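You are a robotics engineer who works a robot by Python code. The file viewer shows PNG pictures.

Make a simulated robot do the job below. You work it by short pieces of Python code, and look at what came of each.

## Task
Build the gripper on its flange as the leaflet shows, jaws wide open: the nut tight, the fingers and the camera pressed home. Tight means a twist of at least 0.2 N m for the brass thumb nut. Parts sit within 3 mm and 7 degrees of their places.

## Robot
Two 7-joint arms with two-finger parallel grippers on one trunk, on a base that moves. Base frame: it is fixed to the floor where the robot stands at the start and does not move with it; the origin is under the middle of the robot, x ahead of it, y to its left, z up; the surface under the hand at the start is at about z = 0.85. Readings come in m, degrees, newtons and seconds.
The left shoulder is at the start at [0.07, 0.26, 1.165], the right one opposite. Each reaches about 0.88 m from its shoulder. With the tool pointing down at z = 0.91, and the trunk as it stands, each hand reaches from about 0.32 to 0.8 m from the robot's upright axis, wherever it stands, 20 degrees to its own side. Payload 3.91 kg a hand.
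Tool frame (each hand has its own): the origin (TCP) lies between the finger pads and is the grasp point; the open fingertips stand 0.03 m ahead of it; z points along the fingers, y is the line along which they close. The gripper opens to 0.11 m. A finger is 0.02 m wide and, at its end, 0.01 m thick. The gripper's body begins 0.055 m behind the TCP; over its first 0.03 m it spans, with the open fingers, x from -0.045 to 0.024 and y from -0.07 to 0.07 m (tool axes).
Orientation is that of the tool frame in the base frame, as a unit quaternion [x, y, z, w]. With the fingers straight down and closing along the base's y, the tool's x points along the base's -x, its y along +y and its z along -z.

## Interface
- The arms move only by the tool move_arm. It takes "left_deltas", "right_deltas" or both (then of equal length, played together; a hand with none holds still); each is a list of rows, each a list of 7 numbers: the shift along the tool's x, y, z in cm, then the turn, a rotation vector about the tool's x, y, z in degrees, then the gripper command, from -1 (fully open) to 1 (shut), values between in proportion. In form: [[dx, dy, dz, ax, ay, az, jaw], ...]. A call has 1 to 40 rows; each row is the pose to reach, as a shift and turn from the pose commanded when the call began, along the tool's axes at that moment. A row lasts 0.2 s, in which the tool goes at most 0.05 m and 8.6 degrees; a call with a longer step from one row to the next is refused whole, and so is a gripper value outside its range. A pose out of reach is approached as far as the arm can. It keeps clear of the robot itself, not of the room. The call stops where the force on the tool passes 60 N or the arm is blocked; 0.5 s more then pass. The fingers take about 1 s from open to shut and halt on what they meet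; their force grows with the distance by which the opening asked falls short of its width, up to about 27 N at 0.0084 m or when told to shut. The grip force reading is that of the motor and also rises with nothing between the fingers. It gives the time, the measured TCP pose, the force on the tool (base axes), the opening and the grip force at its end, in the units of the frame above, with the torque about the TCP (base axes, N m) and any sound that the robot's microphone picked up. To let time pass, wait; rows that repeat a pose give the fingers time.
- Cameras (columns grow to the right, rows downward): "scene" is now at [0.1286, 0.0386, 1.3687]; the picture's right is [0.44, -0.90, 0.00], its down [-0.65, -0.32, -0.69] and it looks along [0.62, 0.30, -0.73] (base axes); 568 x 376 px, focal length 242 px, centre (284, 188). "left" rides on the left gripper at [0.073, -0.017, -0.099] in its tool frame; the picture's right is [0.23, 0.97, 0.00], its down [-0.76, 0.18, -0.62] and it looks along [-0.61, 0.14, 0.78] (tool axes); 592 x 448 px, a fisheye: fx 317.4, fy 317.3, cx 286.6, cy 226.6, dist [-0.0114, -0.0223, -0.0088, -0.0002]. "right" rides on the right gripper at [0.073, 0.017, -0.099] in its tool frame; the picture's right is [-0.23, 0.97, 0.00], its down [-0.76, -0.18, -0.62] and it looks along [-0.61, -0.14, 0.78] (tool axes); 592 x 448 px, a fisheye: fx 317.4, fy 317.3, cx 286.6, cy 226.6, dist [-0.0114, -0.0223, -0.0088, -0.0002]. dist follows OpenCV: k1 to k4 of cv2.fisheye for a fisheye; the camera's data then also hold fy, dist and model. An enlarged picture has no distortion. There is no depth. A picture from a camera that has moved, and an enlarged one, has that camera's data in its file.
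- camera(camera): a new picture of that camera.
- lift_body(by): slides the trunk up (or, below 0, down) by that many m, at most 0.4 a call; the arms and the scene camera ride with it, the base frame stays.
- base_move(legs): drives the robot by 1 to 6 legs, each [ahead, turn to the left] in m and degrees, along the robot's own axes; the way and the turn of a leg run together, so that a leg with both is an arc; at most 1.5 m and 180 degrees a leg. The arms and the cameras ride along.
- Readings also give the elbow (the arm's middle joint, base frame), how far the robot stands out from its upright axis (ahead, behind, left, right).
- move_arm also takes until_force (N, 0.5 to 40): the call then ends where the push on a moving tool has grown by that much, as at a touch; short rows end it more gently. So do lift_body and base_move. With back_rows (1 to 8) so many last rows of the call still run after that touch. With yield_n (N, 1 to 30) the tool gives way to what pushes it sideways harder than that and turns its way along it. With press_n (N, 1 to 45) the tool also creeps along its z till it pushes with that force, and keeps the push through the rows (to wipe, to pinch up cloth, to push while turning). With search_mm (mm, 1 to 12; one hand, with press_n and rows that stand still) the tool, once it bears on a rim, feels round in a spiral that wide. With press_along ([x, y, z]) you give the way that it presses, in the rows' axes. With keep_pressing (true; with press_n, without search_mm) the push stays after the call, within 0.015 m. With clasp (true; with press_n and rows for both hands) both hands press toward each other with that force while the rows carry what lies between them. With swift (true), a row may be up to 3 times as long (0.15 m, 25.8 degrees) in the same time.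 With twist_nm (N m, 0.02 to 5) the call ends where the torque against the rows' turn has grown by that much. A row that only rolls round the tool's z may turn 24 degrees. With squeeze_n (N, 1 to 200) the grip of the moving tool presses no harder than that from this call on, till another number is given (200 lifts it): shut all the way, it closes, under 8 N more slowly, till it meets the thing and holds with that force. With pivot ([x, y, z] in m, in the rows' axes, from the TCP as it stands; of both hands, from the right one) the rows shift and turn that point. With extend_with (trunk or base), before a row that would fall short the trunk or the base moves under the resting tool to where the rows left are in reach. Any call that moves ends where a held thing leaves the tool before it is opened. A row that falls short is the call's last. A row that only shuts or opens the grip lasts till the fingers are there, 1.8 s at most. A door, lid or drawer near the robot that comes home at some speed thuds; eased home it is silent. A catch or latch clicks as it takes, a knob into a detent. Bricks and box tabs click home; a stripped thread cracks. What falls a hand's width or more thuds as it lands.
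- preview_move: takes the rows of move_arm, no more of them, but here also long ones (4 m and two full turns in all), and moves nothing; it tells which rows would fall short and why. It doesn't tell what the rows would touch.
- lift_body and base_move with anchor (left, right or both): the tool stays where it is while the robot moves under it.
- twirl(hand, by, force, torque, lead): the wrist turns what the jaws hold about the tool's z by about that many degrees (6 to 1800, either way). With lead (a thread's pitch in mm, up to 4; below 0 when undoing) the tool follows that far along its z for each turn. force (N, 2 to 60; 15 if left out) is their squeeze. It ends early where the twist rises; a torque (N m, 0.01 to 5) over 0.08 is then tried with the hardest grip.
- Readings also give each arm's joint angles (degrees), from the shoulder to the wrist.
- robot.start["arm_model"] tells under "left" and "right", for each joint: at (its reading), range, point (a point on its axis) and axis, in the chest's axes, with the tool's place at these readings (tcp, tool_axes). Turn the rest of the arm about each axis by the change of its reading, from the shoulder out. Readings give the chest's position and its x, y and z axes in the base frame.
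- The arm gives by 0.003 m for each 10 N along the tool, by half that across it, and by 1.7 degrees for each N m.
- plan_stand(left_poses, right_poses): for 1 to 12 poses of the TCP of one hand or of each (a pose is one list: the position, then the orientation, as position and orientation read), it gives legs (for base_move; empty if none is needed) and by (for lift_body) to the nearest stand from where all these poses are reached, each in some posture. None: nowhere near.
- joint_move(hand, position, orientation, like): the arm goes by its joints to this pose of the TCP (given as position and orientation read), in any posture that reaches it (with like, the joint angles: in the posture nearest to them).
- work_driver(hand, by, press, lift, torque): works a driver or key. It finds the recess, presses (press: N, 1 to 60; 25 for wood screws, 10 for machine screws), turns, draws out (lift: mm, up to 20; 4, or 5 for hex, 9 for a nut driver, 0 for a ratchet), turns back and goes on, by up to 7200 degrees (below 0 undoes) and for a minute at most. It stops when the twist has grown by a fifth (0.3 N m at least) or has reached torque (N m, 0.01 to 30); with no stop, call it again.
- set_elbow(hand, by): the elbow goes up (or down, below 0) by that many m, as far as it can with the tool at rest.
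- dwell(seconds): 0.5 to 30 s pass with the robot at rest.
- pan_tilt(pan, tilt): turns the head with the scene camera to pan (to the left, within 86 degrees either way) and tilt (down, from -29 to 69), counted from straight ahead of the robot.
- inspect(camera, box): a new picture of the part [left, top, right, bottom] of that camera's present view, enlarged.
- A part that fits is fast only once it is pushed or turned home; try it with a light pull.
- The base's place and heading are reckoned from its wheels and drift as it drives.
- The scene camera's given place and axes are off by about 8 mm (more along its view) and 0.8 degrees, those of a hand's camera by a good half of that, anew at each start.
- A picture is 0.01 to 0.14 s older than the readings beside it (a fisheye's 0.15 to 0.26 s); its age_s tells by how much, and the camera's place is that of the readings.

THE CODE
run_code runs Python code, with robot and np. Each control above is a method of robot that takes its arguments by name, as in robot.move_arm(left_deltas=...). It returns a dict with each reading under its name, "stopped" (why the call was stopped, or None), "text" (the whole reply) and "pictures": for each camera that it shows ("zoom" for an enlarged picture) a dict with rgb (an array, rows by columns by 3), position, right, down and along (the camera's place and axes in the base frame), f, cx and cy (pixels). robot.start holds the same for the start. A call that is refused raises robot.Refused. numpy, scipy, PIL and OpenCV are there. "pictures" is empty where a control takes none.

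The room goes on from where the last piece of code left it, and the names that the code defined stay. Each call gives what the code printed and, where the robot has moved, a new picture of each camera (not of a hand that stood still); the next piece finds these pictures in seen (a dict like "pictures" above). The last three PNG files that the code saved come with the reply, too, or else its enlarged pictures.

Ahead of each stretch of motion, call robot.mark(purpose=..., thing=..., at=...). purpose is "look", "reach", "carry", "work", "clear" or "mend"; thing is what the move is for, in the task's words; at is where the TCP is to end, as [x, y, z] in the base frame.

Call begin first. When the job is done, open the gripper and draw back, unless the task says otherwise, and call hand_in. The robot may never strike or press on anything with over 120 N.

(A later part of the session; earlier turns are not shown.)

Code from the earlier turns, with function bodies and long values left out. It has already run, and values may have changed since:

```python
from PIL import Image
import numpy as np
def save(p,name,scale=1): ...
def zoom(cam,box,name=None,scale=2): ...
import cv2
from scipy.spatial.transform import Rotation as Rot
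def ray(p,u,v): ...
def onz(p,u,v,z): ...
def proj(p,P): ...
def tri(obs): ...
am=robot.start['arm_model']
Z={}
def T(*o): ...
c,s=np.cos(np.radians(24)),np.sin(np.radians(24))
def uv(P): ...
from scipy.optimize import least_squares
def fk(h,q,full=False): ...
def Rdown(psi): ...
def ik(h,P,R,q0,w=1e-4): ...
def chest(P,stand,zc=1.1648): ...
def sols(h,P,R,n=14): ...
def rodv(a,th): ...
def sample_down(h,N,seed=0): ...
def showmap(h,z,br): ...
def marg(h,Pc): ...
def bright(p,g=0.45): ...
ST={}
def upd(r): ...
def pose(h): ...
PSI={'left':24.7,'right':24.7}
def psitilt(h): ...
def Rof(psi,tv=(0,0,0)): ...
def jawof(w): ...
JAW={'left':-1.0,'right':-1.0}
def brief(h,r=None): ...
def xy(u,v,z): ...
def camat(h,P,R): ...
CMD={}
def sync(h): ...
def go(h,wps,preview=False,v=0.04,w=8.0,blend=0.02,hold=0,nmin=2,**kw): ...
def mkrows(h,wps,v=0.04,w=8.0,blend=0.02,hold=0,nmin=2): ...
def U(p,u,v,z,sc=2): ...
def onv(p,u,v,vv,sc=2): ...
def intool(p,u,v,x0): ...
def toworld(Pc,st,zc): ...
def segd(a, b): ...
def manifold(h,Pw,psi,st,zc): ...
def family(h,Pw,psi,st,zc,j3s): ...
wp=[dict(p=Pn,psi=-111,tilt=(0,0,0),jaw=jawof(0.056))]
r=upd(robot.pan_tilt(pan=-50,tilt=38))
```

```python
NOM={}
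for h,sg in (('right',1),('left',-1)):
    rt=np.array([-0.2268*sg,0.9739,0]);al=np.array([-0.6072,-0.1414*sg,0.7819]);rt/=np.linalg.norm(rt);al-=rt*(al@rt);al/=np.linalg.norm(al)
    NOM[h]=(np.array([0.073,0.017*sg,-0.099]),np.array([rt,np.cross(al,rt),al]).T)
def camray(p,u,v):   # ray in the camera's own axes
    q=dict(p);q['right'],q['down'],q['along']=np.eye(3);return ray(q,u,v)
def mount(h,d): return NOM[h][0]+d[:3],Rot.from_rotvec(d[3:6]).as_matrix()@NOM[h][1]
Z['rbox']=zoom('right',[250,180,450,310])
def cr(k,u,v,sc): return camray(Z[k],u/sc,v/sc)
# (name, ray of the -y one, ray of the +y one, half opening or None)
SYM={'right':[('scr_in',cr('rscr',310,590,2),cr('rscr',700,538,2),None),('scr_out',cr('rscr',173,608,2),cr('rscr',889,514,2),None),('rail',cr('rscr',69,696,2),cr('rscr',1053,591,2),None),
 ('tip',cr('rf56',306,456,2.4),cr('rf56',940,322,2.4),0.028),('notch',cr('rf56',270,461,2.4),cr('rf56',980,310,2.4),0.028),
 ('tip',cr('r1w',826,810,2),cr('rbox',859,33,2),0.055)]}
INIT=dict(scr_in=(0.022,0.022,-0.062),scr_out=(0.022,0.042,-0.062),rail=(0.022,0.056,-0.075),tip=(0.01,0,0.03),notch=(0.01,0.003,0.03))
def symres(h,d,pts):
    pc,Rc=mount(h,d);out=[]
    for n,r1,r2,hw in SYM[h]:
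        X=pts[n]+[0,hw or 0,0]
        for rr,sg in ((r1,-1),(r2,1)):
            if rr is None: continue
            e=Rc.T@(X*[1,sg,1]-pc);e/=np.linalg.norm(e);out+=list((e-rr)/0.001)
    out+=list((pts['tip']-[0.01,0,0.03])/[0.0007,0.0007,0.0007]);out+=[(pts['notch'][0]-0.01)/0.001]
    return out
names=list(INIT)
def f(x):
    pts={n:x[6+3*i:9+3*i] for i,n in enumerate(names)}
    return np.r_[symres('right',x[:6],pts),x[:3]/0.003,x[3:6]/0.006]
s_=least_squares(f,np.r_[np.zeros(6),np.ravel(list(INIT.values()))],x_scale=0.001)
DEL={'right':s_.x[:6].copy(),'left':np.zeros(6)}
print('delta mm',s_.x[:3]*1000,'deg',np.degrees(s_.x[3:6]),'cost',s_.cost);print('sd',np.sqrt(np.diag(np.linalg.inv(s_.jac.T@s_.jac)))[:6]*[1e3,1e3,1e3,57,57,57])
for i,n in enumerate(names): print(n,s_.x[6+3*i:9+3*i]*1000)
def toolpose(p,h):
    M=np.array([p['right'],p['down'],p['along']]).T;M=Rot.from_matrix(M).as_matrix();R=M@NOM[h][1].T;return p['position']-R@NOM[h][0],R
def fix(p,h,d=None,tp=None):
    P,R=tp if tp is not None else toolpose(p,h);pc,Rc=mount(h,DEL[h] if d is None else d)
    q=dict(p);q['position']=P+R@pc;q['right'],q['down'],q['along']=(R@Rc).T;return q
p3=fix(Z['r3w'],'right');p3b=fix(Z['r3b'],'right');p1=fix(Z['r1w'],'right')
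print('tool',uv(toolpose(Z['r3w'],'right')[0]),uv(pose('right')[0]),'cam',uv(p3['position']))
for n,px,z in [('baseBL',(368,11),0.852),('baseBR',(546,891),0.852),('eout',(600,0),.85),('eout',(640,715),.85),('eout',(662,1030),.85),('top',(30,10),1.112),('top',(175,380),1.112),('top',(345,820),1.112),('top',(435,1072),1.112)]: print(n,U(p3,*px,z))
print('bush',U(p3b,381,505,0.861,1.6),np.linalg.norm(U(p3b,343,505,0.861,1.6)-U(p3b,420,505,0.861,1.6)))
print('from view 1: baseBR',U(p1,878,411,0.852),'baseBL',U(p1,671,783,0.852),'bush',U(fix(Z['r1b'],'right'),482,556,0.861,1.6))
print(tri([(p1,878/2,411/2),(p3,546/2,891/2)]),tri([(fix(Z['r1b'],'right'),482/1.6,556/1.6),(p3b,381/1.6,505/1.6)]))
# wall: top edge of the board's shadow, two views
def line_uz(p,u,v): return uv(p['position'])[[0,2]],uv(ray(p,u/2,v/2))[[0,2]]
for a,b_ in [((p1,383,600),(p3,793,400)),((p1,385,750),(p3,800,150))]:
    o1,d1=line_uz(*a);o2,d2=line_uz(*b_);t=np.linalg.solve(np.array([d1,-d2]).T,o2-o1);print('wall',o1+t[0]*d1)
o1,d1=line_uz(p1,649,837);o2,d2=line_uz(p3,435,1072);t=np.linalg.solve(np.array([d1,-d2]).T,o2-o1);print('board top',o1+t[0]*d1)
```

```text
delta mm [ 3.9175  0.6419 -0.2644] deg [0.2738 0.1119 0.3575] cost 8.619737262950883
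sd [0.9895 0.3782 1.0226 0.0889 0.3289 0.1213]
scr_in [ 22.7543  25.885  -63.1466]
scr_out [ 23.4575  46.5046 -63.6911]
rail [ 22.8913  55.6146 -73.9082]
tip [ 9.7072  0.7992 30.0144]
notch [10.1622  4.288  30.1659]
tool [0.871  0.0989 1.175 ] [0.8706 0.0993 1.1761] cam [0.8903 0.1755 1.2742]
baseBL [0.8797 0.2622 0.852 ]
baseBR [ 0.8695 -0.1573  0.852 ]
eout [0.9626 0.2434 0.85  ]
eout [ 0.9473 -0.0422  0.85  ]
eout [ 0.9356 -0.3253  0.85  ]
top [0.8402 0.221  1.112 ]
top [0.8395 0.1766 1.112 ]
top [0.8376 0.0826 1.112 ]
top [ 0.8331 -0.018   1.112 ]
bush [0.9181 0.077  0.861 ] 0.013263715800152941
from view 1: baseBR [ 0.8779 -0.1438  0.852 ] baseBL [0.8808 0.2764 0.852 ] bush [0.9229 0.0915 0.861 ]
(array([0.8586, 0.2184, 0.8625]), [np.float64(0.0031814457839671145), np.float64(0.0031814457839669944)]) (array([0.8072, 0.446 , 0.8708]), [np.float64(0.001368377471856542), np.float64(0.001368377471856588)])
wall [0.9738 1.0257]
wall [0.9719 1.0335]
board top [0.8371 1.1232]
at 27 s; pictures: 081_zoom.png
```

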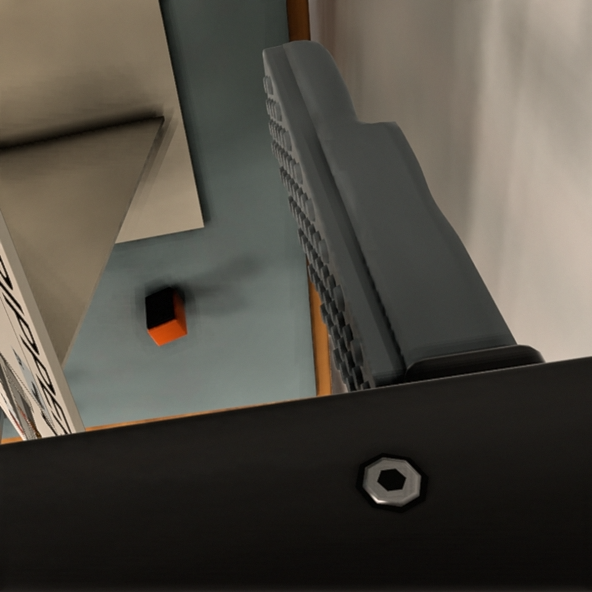

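```python
def resync(h,p):
    P,R=toolpose(p,h);a=np.degrees(np.arctan2(-R[1,0],-R[0,0]));a+=360*round((CMD[h][3]-a)/360)
    CMD[h][:3]=P;CMD[h][3]=a
CMD['right'][4:7]=0
resync('right',Z['r3w'])
robot.mark(purpose='reach',thing='bush behind the leaflet',at=xy(0.9035,0.077,0.882).round(3).tolist())
wp=[dict(p=xy(0.9035,0.077,1.155),psi=-68.3),dict(z=1.075,v=0.025)]
Y=go('right',wp,preview=True,v=0.025)
Y=go('right',wp+[dict(z=0.882)],preview=True,v=0.025)
```

```text
6 rows; every row is in reach
14 rows; every row is in reach
at 27 s; pictures: scene
```

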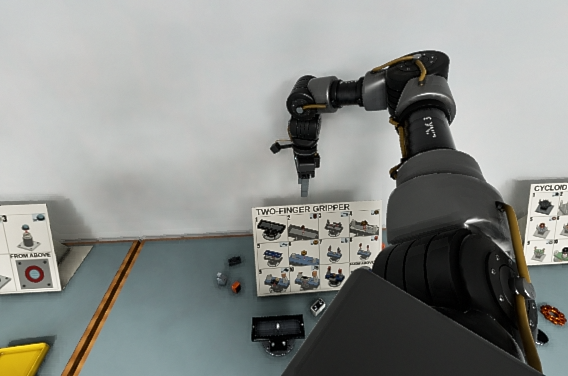

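```python
r=go('right',wp,v=0.02)
Z['r4w']=zoom('right',[40,0,440,330]);save(bright(Z['r4w'],0.8),'a.png',2)
print(uv(toolpose(Z['r4w'],'right')[0]))
```

```text
cmd [  0.7941   0.4378   1.075  -68.3      0.       0.       0.    ] read-cmd mm [-1.3 -0.3  0.1]
right p [0.7928 0.4375 1.0751] psi -68.40 tilt [-0.03  0.16] F [-0.3, 0.0, -0.4] T [-0.03, 0.01, 0.03] w 0.0559 gf 0.0 q [101, 67, -126, 77, -66, 10, -122] t 28.7
   > right joints allow a turn about the tool's z of: [300.0, -50.0]
[0.9033 0.0775 1.0738]
at 29 s; pictures: scene, right, a.png
```

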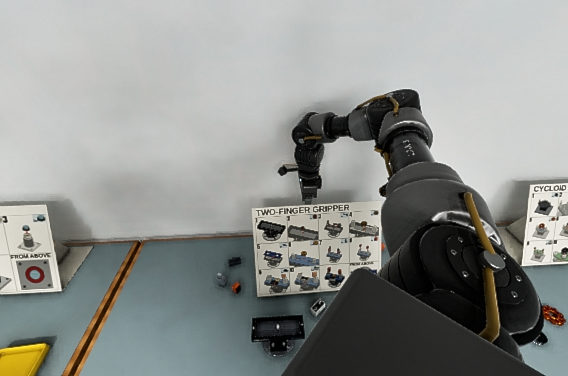

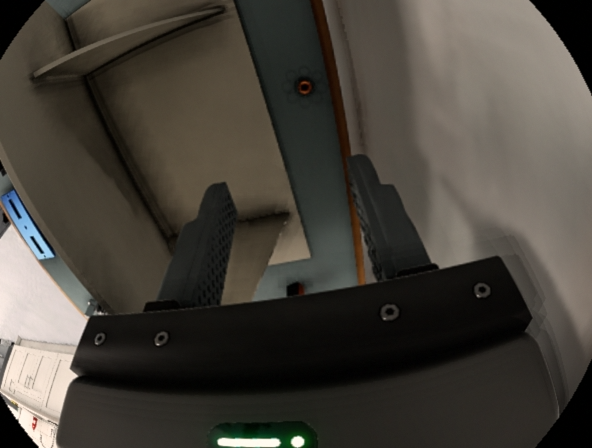

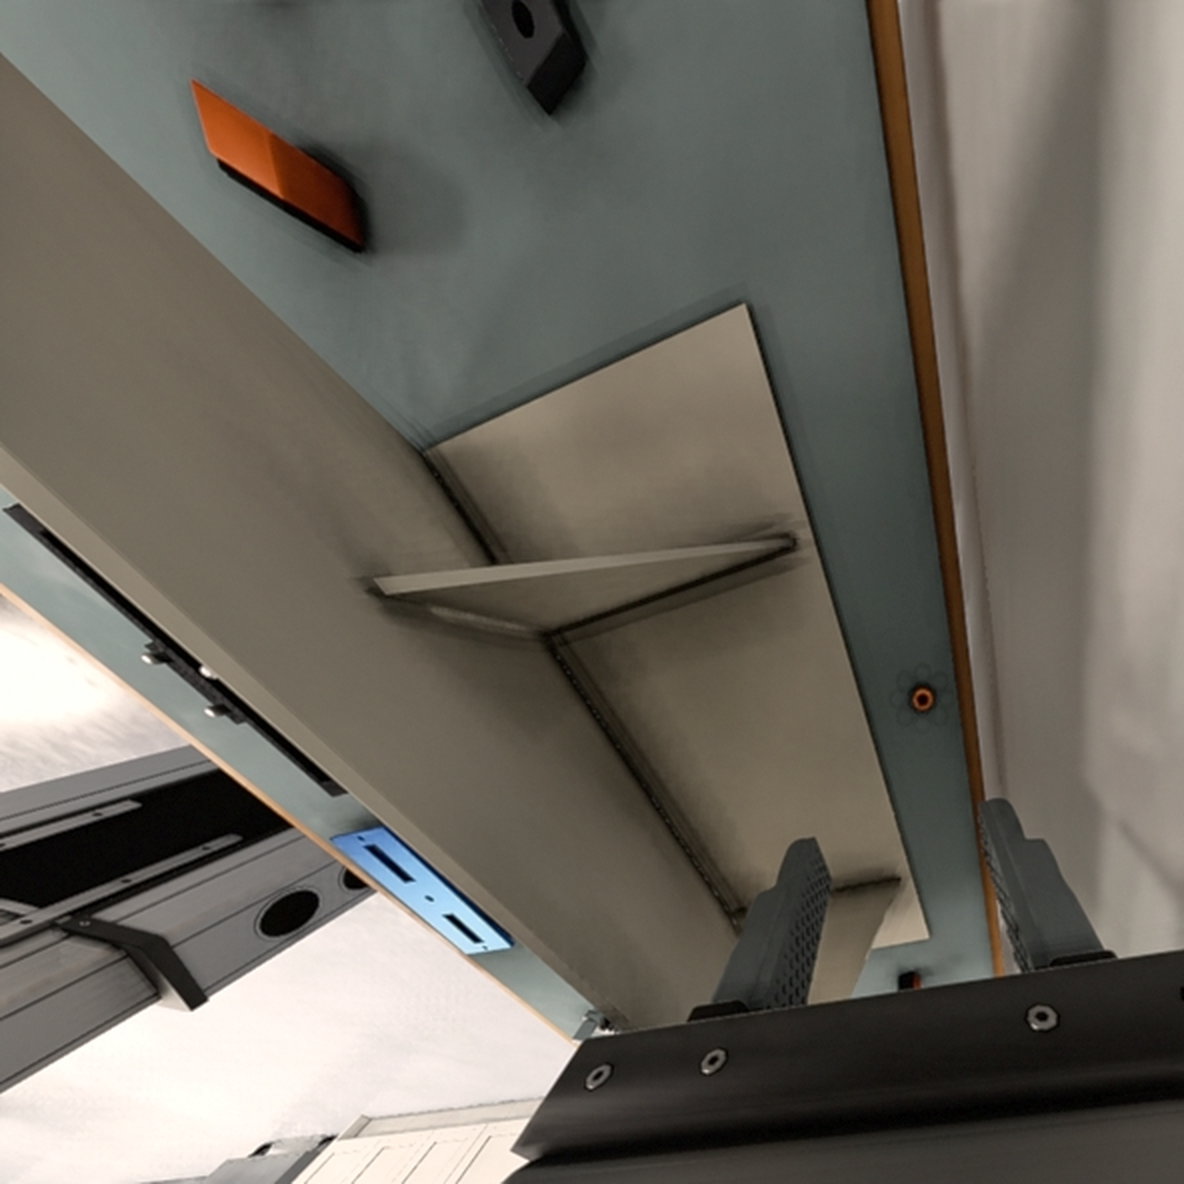

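```python
p4=fix(Z['r4w'],'right')
def planeof(p,a,b,sc=2):
    n=np.cross(ray(p,a[0]/sc,a[1]/sc),ray(p,b[0]/sc,b[1]/sc));n/=np.linalg.norm(n);return n,n@p['position']
def line_at_v(pl1,pl2,vv):
    A=np.array([pl1[0],pl2[0],[-s,c,0]]);return uv(np.linalg.solve(A,[pl1[1],pl2[1],vv]))
print('front top',[line_at_v(planeof(p3,(8,10),(421,1074)),planeof(p4,(0,488),(575,1018)),vv) for vv in (0.05,0.15)])
print('back top',[line_at_v(planeof(p3,(30,10),(435,1072)),planeof(p4,(0,447),(590,1012)),vv) for vv in (0.05,0.15)])
print('wall',[line_at_v(planeof(p3,(806,50),(785,650)),planeof(p4,(1112,100),(1086,700)),vv) for vv in (0.05,0.15)])
print('edge',[U(p4,*px,0.85) for px in [(920,300),(977,700)]])
print('bush',U(p4,922,699,0.861),tri([(p4,922/2,699/2),(p3b,381/1.6,505/1.6)]))
X,e=tri([(p4,746/2,303/2),(p3,368/2,11/2)]);print(uv(X),e)
X,e=tri([(p4,929/2,939/2),(p3,546/2,891/2)]);print(uv(X),e)
Z['r4b']=zoom('right',[270,50,350,130]);save(bright(Z['r4b'],0.7),'a.png',1.5)
save(bright(Z['r4w']['rgb'][200:560,0:360],0.6),'b.png',3)
```

```text
front top [array([0.8339, 0.05  , 1.1211]), array([0.8357, 0.15  , 1.1155])]
back top [array([0.8378, 0.05  , 1.1205]), array([0.8389, 0.15  , 1.1146])]
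wall [array([1.0178, 0.05  , 0.8915]), array([0.9253, 0.15  , 1.1699])]
edge [array([0.959 , 0.2431, 0.85  ]), array([0.957 , 0.0648, 0.85  ])]
bush [0.9193 0.0788 0.861 ] (array([0.8094, 0.4418, 0.8463]), [np.float64(0.0008939547253210661), np.float64(0.0008939547253209507)])
[0.8807 0.2626 0.8536] [np.float64(0.0012134657420261926), np.float64(0.0012134657420259714)]
[ 0.8692 -0.1603  0.8481] [np.float64(0.0001068078819956031), np.float64(0.00010680788199550295)]
at 29 s; pictures: a.png, b.png
```

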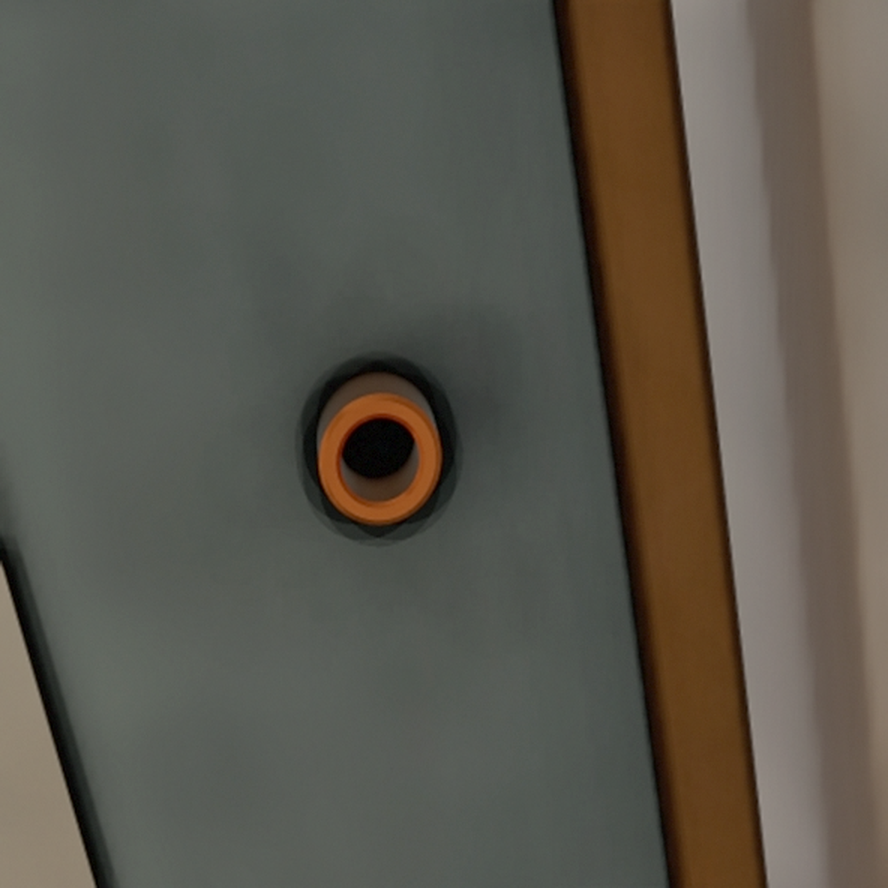

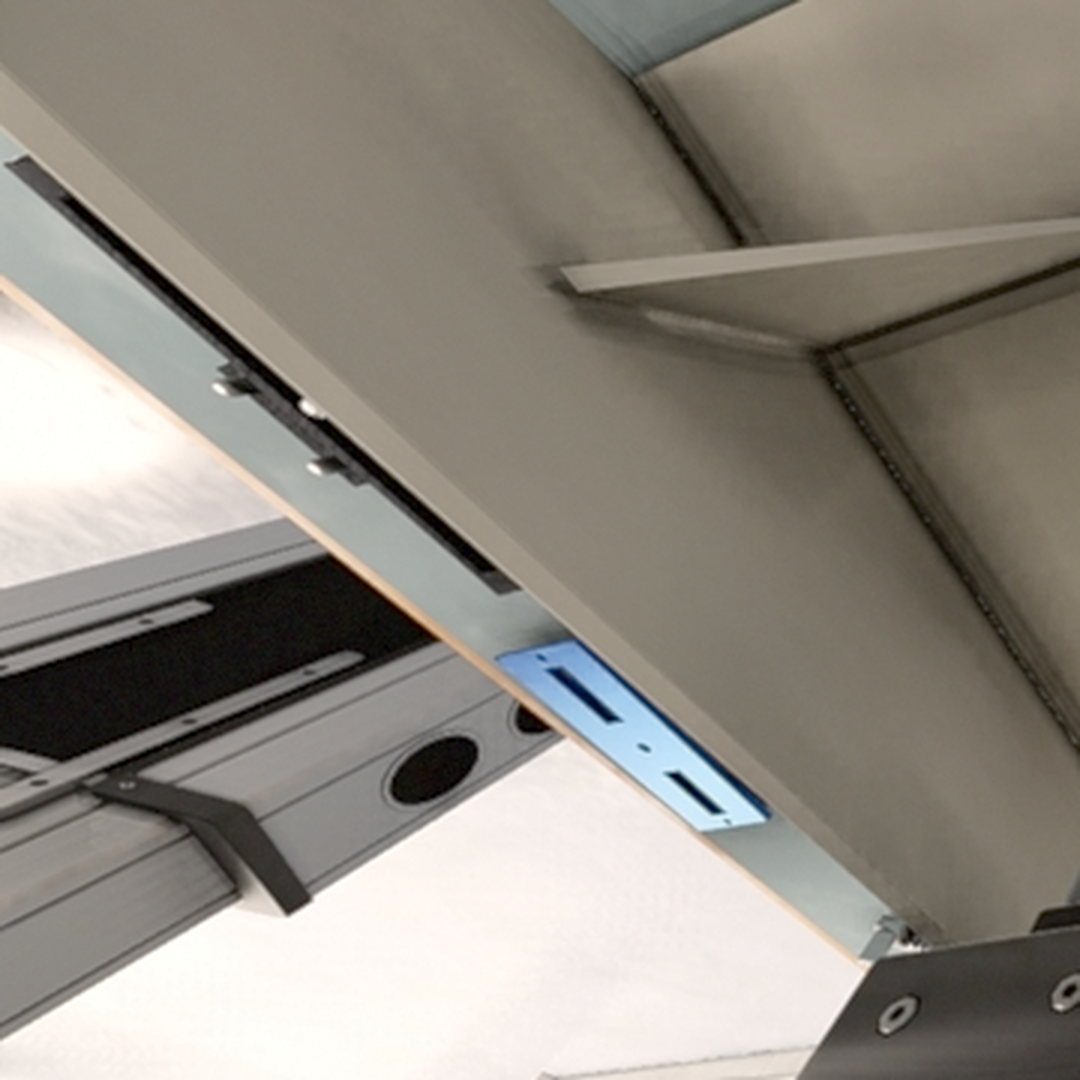

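```python
r=go('right',[dict(z=0.94)],v=0.02,until_force=4)
def armpts(h):
    cp=np.array(ST['chest position']);A=np.array(ST['chest axes']).T
    return np.array([uv(cp+A@p) for p in fk(h,ST[h+'_joint angles'],True)[2]])
pts=armpts('right');print(pts[3:].round(3),segd(pts[5],pts[4]),segd(pts[4],pts[3]),ST['chest position'])
Z['r5b']=zoom('right',[255,80,365,190]);save(bright(Z['r5b'],0.7),'a.png',1.5)
Z['s5']=zoom('scene',[260,120,380,220]);save(bright(Z['s5'],0.6),'b.png',2)
```

```text
cmd [  0.7941   0.4378   0.94   -68.3      0.       0.       0.    ] read-cmd mm [-0.3  1.   0.7]
right p [0.7938 0.4388 0.9407] psi -68.40 tilt [-0.03  0.16] F [0.1, 0.0, 0.0] T [0.03, -0.02, -0.02] w 0.0559 gf 0.1 q [79, 59, -124, 65, -48, 12, -121] t 34.5
   > right joints allow a turn about the tool's z of: [320.0, -60.0]
[[ 0.742 -0.022  1.352]
 [ 0.89   0.087  1.207]
 [ 0.903  0.078  1.131]
 [ 0.903  0.078  1.076]] 0.06767260885082893 0.1077587812664673 [0.0521, 0.2327, 1.4098]
at 35 s; pictures: scene, right, a.png, b.png
```

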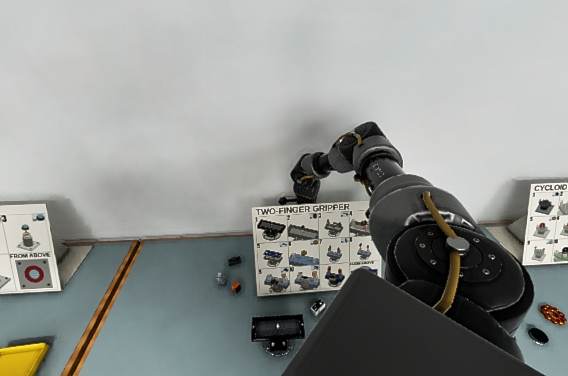

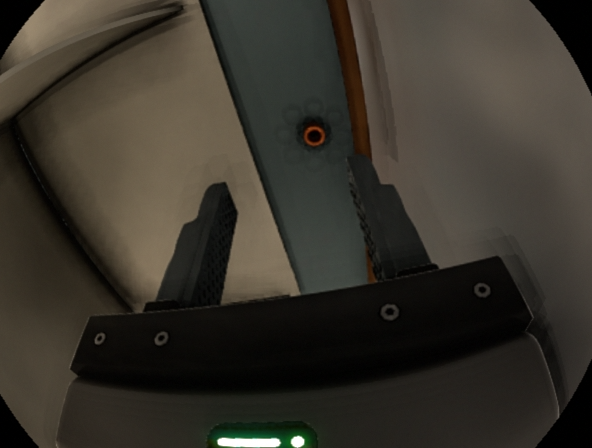

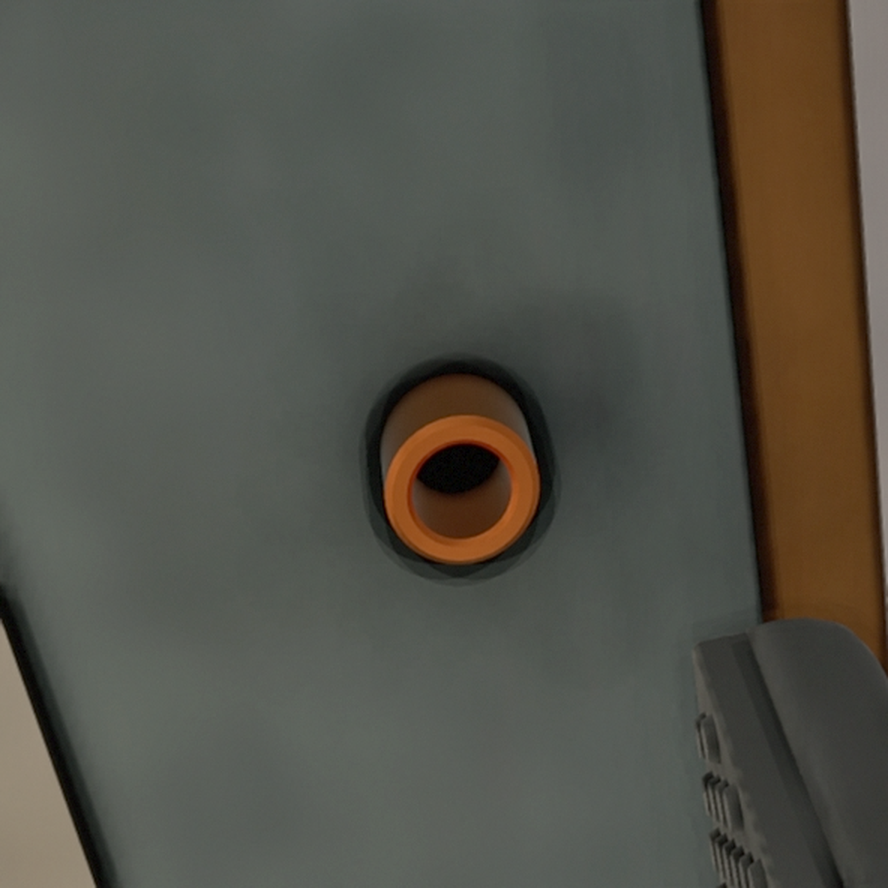

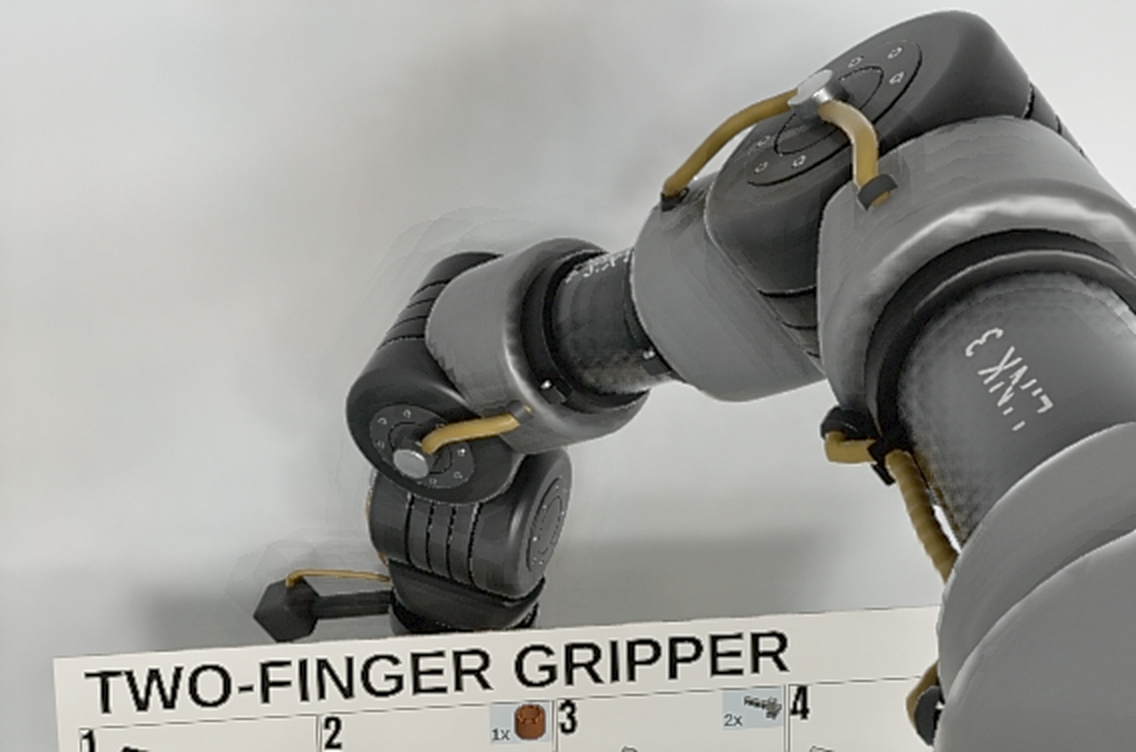

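```python
p5=fix(Z['r5b'],'right');p4b=fix(Z['r4b'],'right')
X,e=tri([(p3b,381/1.6,505/1.6),(p4b,381/1.5,459/1.5),(p5,462/1.5,489/1.5)]);print(uv(X),e)
for z in (0.856,0.859,0.862,0.865):
    print(z,U(p5,462,489,z,1.5),U(p4b,381,459,z,1.5),U(p3b,381,505,z,1.6),[round(1000*np.linalg.norm(U(p,a,y,z,sc)-U(p,b_,y,z,sc)),2) for p,a,b_,y,sc in [(p5,384.5,540,489,1.5),(p4b,319,443,459,1.5),(p3b,343,420,505,1.6)]])
print('bottom (near edge) vs top',[U(p5,455,375,z,1.5) for z in (0.848,0.85,0.852)],U(p5,460,415,0.861,1.5))
print('tool',uv(toolpose(Z['r5b'],'right')[0]))
def jaxes(h,q):
    m=am[h];R=np.eye(3);out=[]
    for i in range(7):
        a=np.array(m['axis'][i]);a/=np.linalg.norm(a);out.append(R@a);R=R@Rot.from_rotvec(a*np.radians(q[i]-m['at'][i])).as_matrix()
    return np.array(out)
cp=np.array(ST['chest position']);A=np.array(ST['chest axes']).T;q=ST['right_joint angles']
J=cp+fk('right',q,True)[2]@A.T;AX=jaxes('right',q)@A.T
def ring(C,a,r,n=40):
    e1=np.cross(a,[0.3,0.2,1]);e1/=np.linalg.norm(e1);e2=np.cross(a,e1);t=np.linspace(0,2*np.pi,n)[:,None];return C+r*(np.cos(t)*e1+np.sin(t)*e2)
def overlay(p,polys,name,sc=2,g=0.6,col=(0,255,0),crop=None):
    im=np.array(Image.fromarray(bright(p,g)).resize((int(p['rgb'].shape[1]*sc),int(p['rgb'].shape[0]*sc)),Image.LANCZOS))
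    for Q in polys:
        U_=proj(p,np.array(Q))*sc-0.5
        cv2.polylines(im,[np.round(U_*16).astype(np.int32)],False,col,1,cv2.LINE_AA,4)
    if crop: im=im[crop[1]:crop[3],crop[0]:crop[2]]
    Image.fromarray(im).save(name)
overlay(Z['s5'],[ring(J[4]+k*0.042*AX[4],AX[4],0.037) for k in(-1,1)]+[ring(J[5]+k*0.036*AX[5],AX[5],0.033) for k in(-1,1)],'a.png',2,crop=(200,200,800,700))
st=tuple(ST['robot x, y, heading'])
for qq in family('right',xy(0.9035,0.078,0.885),-68,st,1.41,[-135,-124,-110,-95]):
    Rz=Rot.from_euler('z',st[2],degrees=True).as_matrix();Jq=toworld(fk('right',qq,True)[2],st,1.41);Aq=jaxes('right',qq)@Rz.T
    Q=np.array([uv(x) for k in np.linspace(-1,1,7) for x in ring(Jq[4]+k*0.045*Aq[4],Aq[4],0.038)])
    print(np.round(qq),'elbow z %.3f'%Jq[3][2],'board %.3f'%np.hypot(Q[:,0]-0.838,Q[:,2]-1.116).min(),'wall %.3f'%(0.969-Q[:,0].max()))
```

```text
[0.9189 0.0757 0.853 ] [np.float64(0.000712410694039706), np.float64(0.0008997841331771892), np.float64(0.00019325913981294184)]
0.856 [0.9189 0.0768 0.856 ] [0.9194 0.0773 0.856 ] [0.9184 0.0758 0.856 ] [np.float64(13.27), np.float64(13.29), np.float64(13.42)]
0.859 [0.919  0.0781 0.859 ] [0.9195 0.078  0.859 ] [0.9182 0.0765 0.859 ] [np.float64(13.06), np.float64(13.16), np.float64(13.33)]
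0.862 [0.9191 0.0793 0.862 ] [0.9195 0.0787 0.862 ] [0.918  0.0772 0.862 ] [np.float64(12.84), np.float64(13.04), np.float64(13.23)]
0.865 [0.9192 0.0806 0.865 ] [0.9196 0.0794 0.865 ] [0.9178 0.0779 0.865 ] [np.float64(12.63), np.float64(12.91), np.float64(13.14)]
bottom (near edge) vs top [array([0.9203, 0.0836, 0.848 ]), array([0.9204, 0.0843, 0.85  ]), array([0.9204, 0.0851, 0.852 ])] [0.9203 0.085  0.861 ]
tool [0.9029 0.0775 0.9416]
[  74.   52. -135.   56.  -34.   19. -115.] elbow z 1.320 board 0.004 wall 0.030
[  70.   53. -124.   54.  -41.   16. -121.] elbow z 1.309 board 0.003 wall 0.025
[  65.   54. -110.   51.  -48.   12. -129.] elbow z 1.295 board 0.005 wall 0.018
[  59.   54.  -95.   48.  -55.    6. -137.] elbow z 1.280 board 0.013 wall 0.013
at 35 s; pictures: a.png
```

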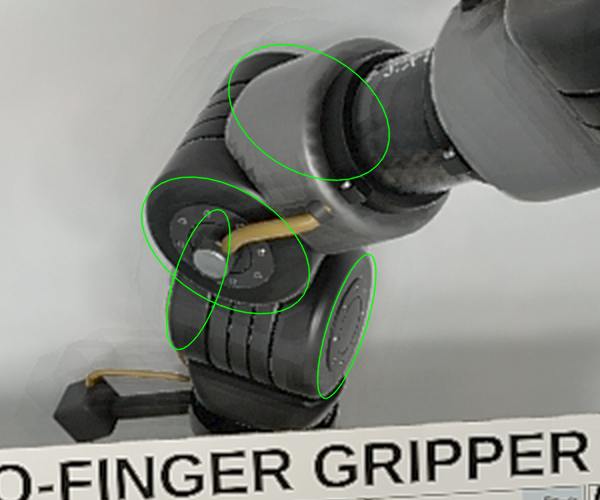

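```python
r=upd(robot.set_elbow(hand='right',by=-0.03));brief('right',r)
pts=armpts('right');print(pts[3:].round(3),uv(pose('right')[0]))
Z['r6b']=zoom('right',[255,80,365,190]);save(bright(Z['r6b'],0.7),'a.png',1.5)
print('tool',uv(toolpose(Z['r6b'],'right')[0]))
```

```text
right p [0.7936 0.4384 0.9409] psi -68.40 tilt [-0.03  0.16] F [-0.1, -0.2, -1.1] T [0.03, 0.02, -0.03] w 0.0559 gf 0.0 q [67, 61, -99, 61, -59, 4, -131] t 35.7
[[ 0.733 -0.036  1.325]
 [ 0.899  0.081  1.208]
 [ 0.903  0.078  1.131]
 [ 0.903  0.078  1.076]] [0.9033 0.0777 0.9409]
tool [0.9026 0.0771 0.9418]
at 36 s; pictures: scene, a.png
```

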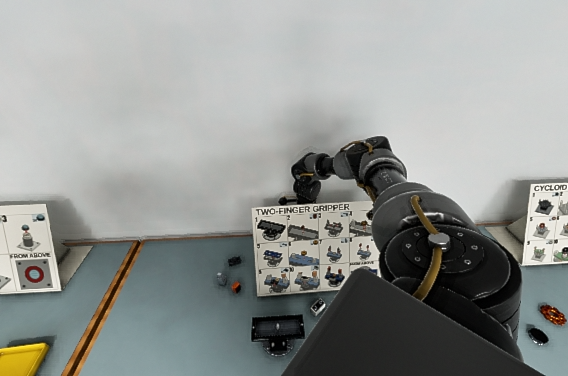

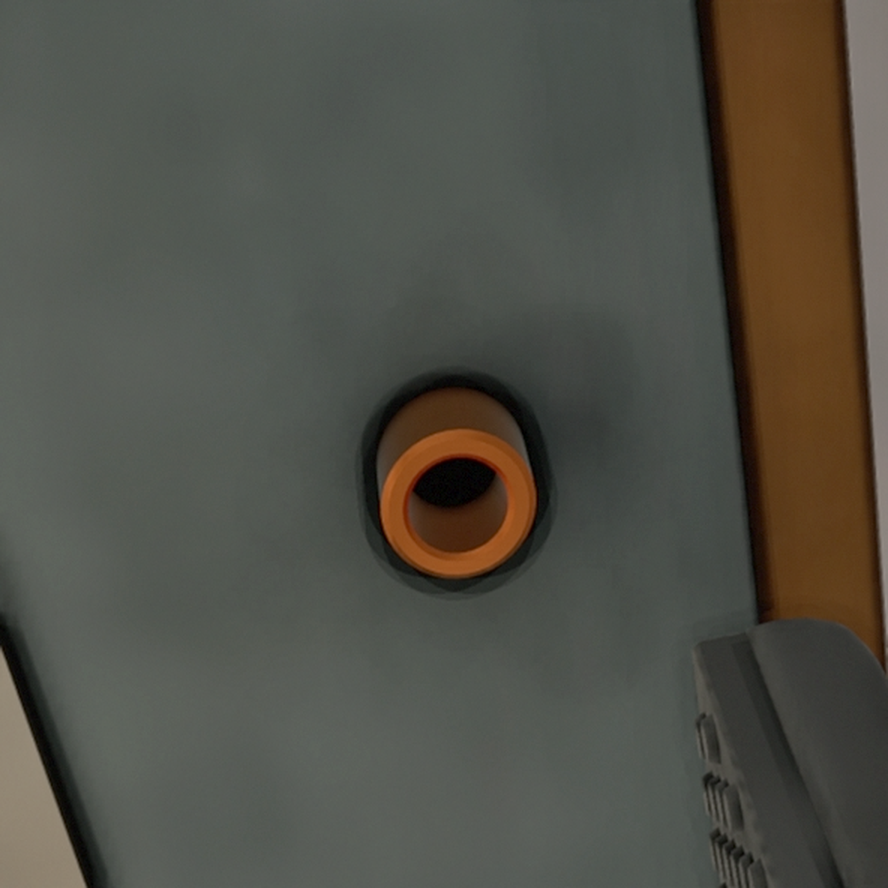

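```python
p6=fix(Z['r6b'],'right');B=onz(p6,458/1.5,503/1.5,0.860);print(uv(B))
resync('right',Z['r6b'])
tg=uv(B);r=go('right',[dict(p=xy(0.903,tg[1],0.8855))],v=0.012,until_force=2.5)
pts=armpts('right');print(pts[3:].round(3))
Z['r7b']=zoom('right',[190,110,400,260]);save(bright(Z['r7b'],0.6),'a.png',2)
print('tool',uv(toolpose(Z['r7b'],'right')[0]))
```

```text
[0.9181 0.077  0.86  ]
cmd [  0.7936   0.4376   0.8855 -68.5101   0.       0.       0.    ] read-cmd mm [-0.2  0.7 -1.6]
right p [0.7934 0.4383 0.8839] psi -68.40 tilt [-0.13  0.22] F [-0.6, 0.4, -0.1] T [-0.02, 0.02, 0.01] w 0.0559 gf 0.1 q [61, 55, -101, 50, -52, 8, -134] t 38.4
   > right joints allow a turn about the tool's z of: [360.0, -60.0]
[[ 0.729 -0.006  1.287]
 [ 0.895  0.086  1.151]
 [ 0.903  0.078  1.074]
 [ 0.903  0.078  1.019]]
tool [0.9036 0.0779 0.8842]
at 38 s; pictures: scene, right, a.png
```

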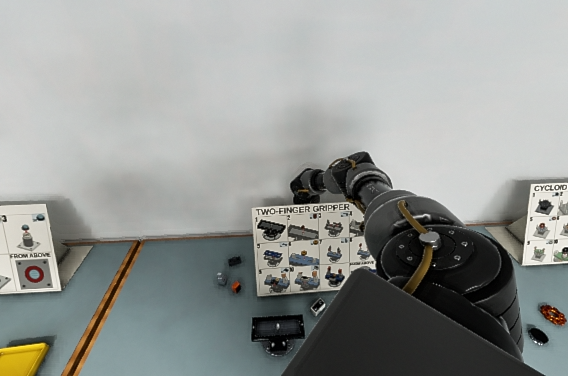

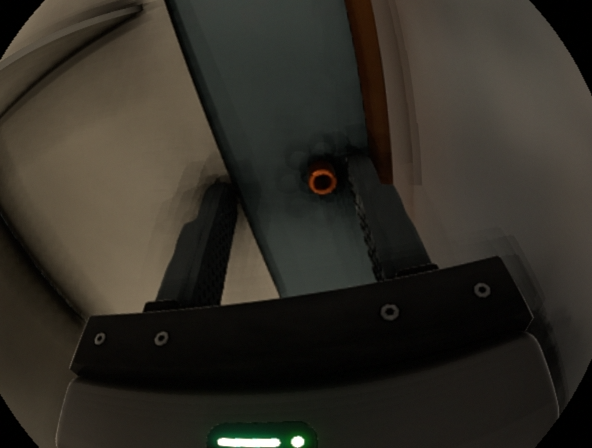

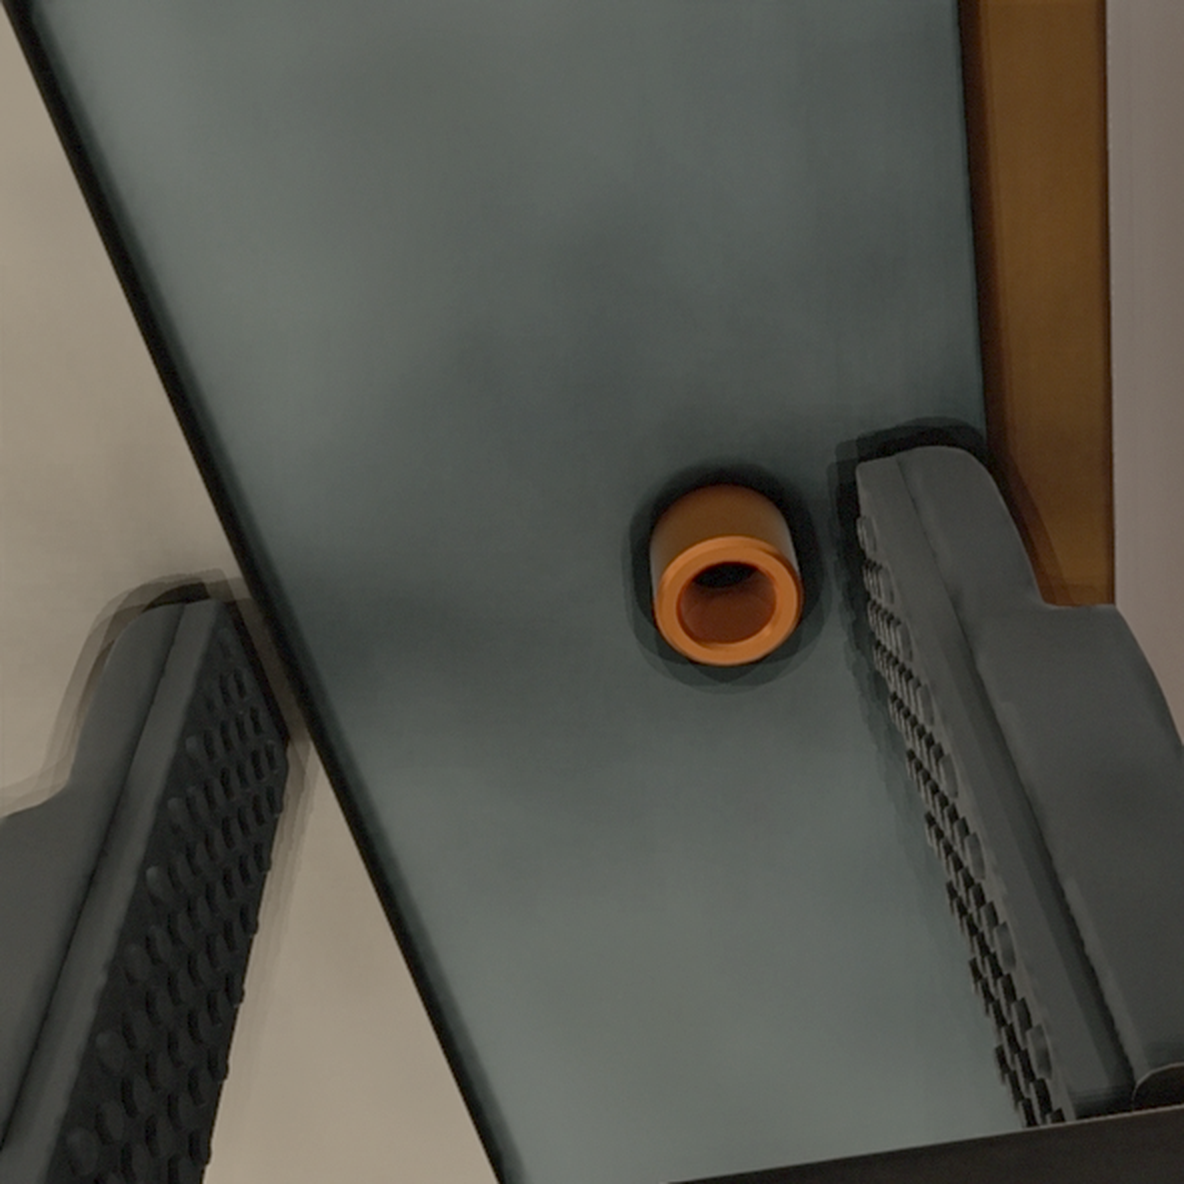

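```python
def intoolcam(p,h): return fix(p,h,tp=(np.zeros(3),np.eye(3)))
def fitcircle(p,pts,z,sc=2):
    Q=np.array([onz(p,u/sc,v/sc,z) for u,v in pts])[:,:2]
    A=np.c_[2*Q,np.ones(len(Q))];x=np.linalg.lstsq(A,(Q**2).sum(1),rcond=None)[0]
    r=np.sqrt(x[2]+x[0]**2+x[1]**2);return x[:2],r,np.std(np.linalg.norm(Q-x[:2],axis=1))
pt=intoolcam(Z['r7b'],'right')
rim=[(654,603),(678,552),(728,536),(780,553),(803,600),(783,646),(728,665),(675,648)]
for z in (0.020,0.023,0.026,0.029):
    cc,r_,e=fitcircle(pt,rim,z);print(z,cc*1000,2000*r_,e*1000)
X,e=tri([(fix(Z['r7b'],'right'),728/2,600/2),(p6,458/1.5,503/1.5),(p5,462/1.5,489/1.5),(p4b,381/1.5,459/1.5)]);print(uv(X),e)
```

```text
0.02 [ 5.0685 16.0868] 12.581557235666303 0.15361184374602838
0.023 [ 3.2611 16.0477] 12.898036161965976 0.1574758258004713
0.026 [ 1.4538 16.0086] 13.214515088264582 0.16133980785491472
0.029 [-0.3535 15.9695] 13.530994014563525 0.16520378990935905
[0.9189 0.0765 0.8554] [np.float64(0.000915148745014979), np.float64(0.0016796173119133936), np.float64(7.525053086168576e-05), np.float64(0.0007618093362522242)]
at 38 s; pictures: none, as the robot has not moved
```

```python
p7=fix(Z['r7b'],'right')
def uat(p,a,b,z,vv,sc):
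    A=U(p,*a,z,sc);B=U(p,*b,z,sc);return A[0]+(B[0]-A[0])*(vv-A[1])/(B[1]-A[1])
for z in (0.838,0.842,0.846,0.850):
    w4=uat(p4b,(670,0),(767,888),z,0.06,1.5)-uat(p4b,(2,562),(100,888),z+0.002,0.06,1.5)
    w6=uat(p6,(845,0),(884,640),z,0.06,1.5)-uat(p6,(0,622),(92,888),z+0.002,0.06,1.5)
    w7=uat(p7,(1106,0),(1114,600),z,0.06,2)-uat(p7,(3,0),(502,1184),z+0.002,0.06,2)
    w3=uat(p3b,(555,0),(608,946),z,0.06,1.6)-uat(p3b,(27,0),(218,946),z+0.002,0.06,1.6)
    print(z,np.round(np.array([w3,w4,w6,w7])*1000,2))
```

```text
0.838 [80.31 81.58 83.42 84.41]
0.842 [79.54 80.56 81.73 82.  ]
0.846 [78.77 79.55 80.05 79.58]
0.85 [78.   78.53 78.36 77.17]
at 38 s; pictures: none, as the robot has not moved
```

```python
Rh=Rof(CMD['right'][3])
r=go('right',[dict(dp=Rh@np.array([0.002,0,0.0022]))],v=0.002,blend=0,until_force=2)
def jawrows(h,ws,**kw):
    rows=[[0,0,0,0,0,0,jawof(w)] for w in ws]
    r=upd(robot.move_arm(**{h+'_deltas':rows},**kw));JAW[h]=rows[-1][6];brief(h,r);return r
if not r['stopped']:
    r=jawrows('right',[0.046,0.036,0.026,0.016,0.0],squeeze_n=20)
    Z['r8b']=zoom('right',[220,130,360,250]);save(bright(Z['r8b'],0.6),'a.png',2)
```

```text
cmd [  0.7929   0.4394   0.8833 -68.5101   0.       0.       0.    ] read-cmd mm [ 1.6 -0.4 -0.6]
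right p [0.7945 0.439  0.8827] psi -68.40 tilt [-0.03  0.16] F [0.9, -0.4, 0.5] T [0.0, -0.02, -0.01] w 0.0559 gf 0.0 q [61, 54, -101, 49, -52, 8, -134] t 39.1
   > right joints allow a turn about the tool's z of: [360.0, -60.0]
right p [0.7944 0.439  0.8827] psi -68.40 tilt [-0.19  0.13] F [-0.2, -1.3, 0.2] T [0.03, 0.0, -0.02] w 0.0118 gf 16.0 q [61, 54, -101, 49, -52, 8, -134] t 41.9
   > right joints allow a turn about the tool's z of: [360.0, -60.0]
at 42 s; pictures: scene, right, a.png
```

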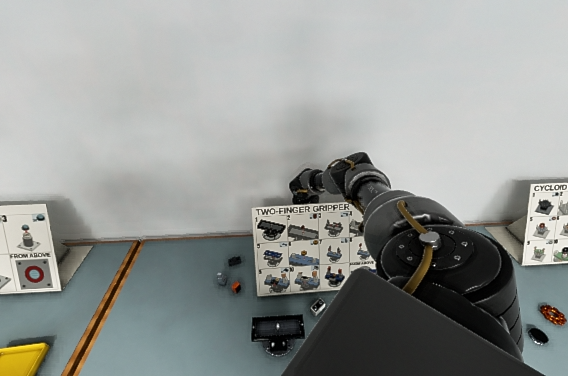

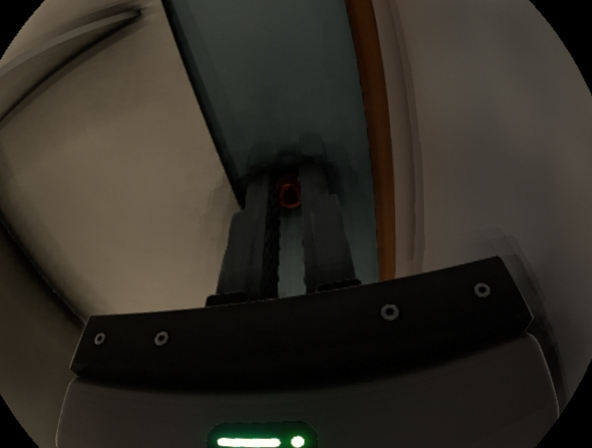

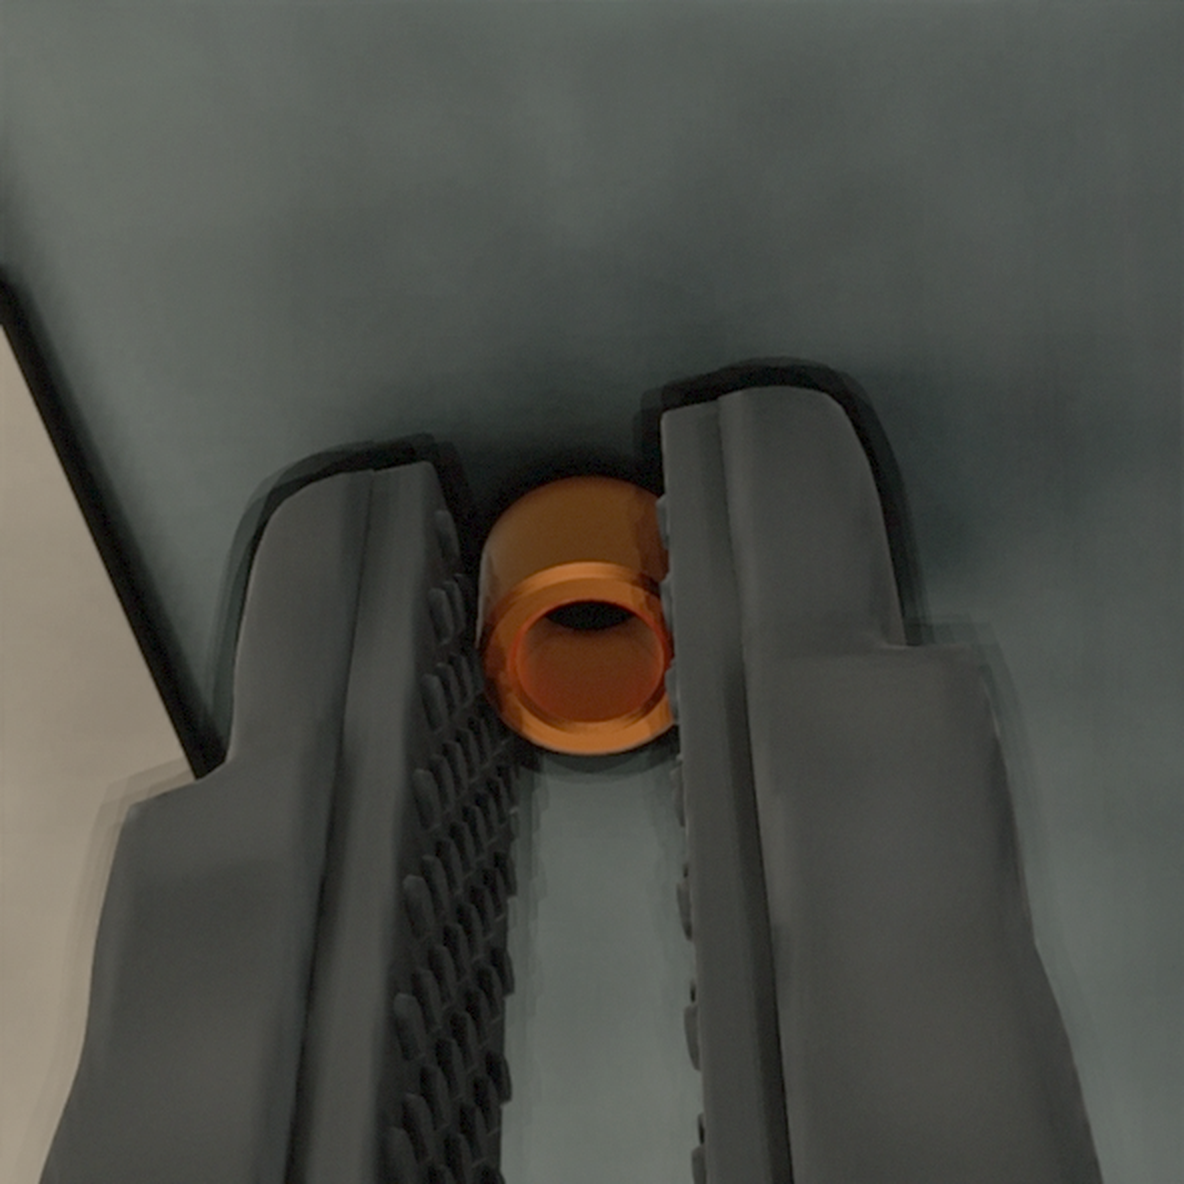

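```python
pp=fix(Z['rscr'],'right')
print('post',U(pp,5,103,0.924),'pinR',U(pp,84,212,0.915),'scene',uv(onz(seen['scene'],278,323.5,0.924)))
Hp=xy(0.561,0.208,0.985)
wp1=[dict(p=xy(0.9033,0.0775,0.90),v=0.012),dict(z=1.08,v=0.016),dict(z=1.165,v=0.03),dict(p=xy(0.78,0.125,1.17),psi=-95),dict(p=xy(0.60,0.195,1.06),psi=-150),dict(p=Hp,psi=-158.5)]
Y=go('right',wp1,preview=True)
for y in Y[::2]: print(uv(y[:3]).round(3),round(y[3]))
```

```text
post [0.5646 0.2093 0.924 ] pinR [0.5505 0.1412 0.915 ] scene [0.5679 0.2052 0.924 ]
29 rows; every row is in reach
[0.903 0.078 0.89 ] -69
[0.903 0.078 0.917] -69
[0.903 0.078 0.949] -69
[0.903 0.078 0.981] -69
[0.903 0.078 1.013] -69
[0.903 0.078 1.044] -69
[0.903 0.078 1.077] -69
[0.903 0.078 1.133] -69
[0.869 0.091 1.166] -76
[0.796 0.119 1.169] -92
[0.739 0.141 1.145] -108
[0.687 0.161 1.113] -123
[0.635 0.181 1.081] -139
[0.588 0.199 1.037] -153
[0.561 0.208 0.985] -158
at 42 s; pictures: scene
```

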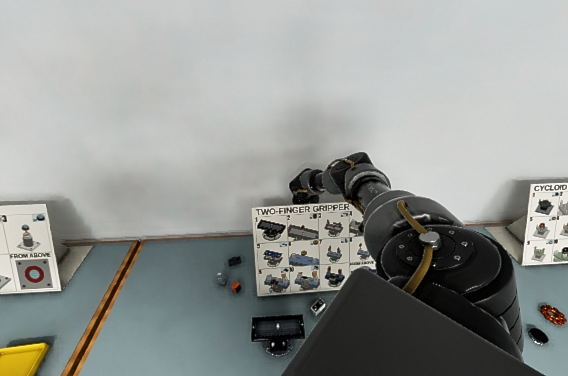

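```python
Hp=xy(0.564,0.208,0.975)
wp1=[dict(p=xy(0.9033,0.0775,0.90),v=0.012),dict(z=1.08,v=0.016),dict(z=1.16,v=0.03),dict(p=xy(0.865,0.09,1.185),psi=-73,v=0.03),dict(p=xy(0.78,0.125,1.18),psi=-95),dict(p=xy(0.60,0.195,1.06),psi=-150),dict(p=Hp,psi=-158.5)]
rows,_,_=mkrows('right',wp1);t=robot.preview_move(right_deltas=rows)['text'];print(t)
if 'every row is in reach' in t:
    robot.mark(purpose='carry',thing='bush onto the post',at=xy(0.564,0.208,0.935).round(3).tolist())
    r=go('right',wp1)
    Z['r9']=zoom('right',[130,20,450,270]);save(bright(Z['r9'],0.5),'a.png',2.4)
```

```text
every row is in reach
cmd [   0.4306    0.4194    0.975  -158.5       0.        0.        0.    ] read-cmd mm [-0.1 -2.2  0.8]
right p [0.4305 0.4172 0.9758] psi -158.44 tilt [0. 0.] F [0.3, -0.5, -0.4] T [-0.01, -0.01, -0.01] w 0.0118 gf 16.2 q [80, 42, -124, 132, -63, -32, 41] t 48.4
   > right joints allow a turn about the tool's z of: [130.0, -210.0]
at 48 s; pictures: scene, right, a.png
```

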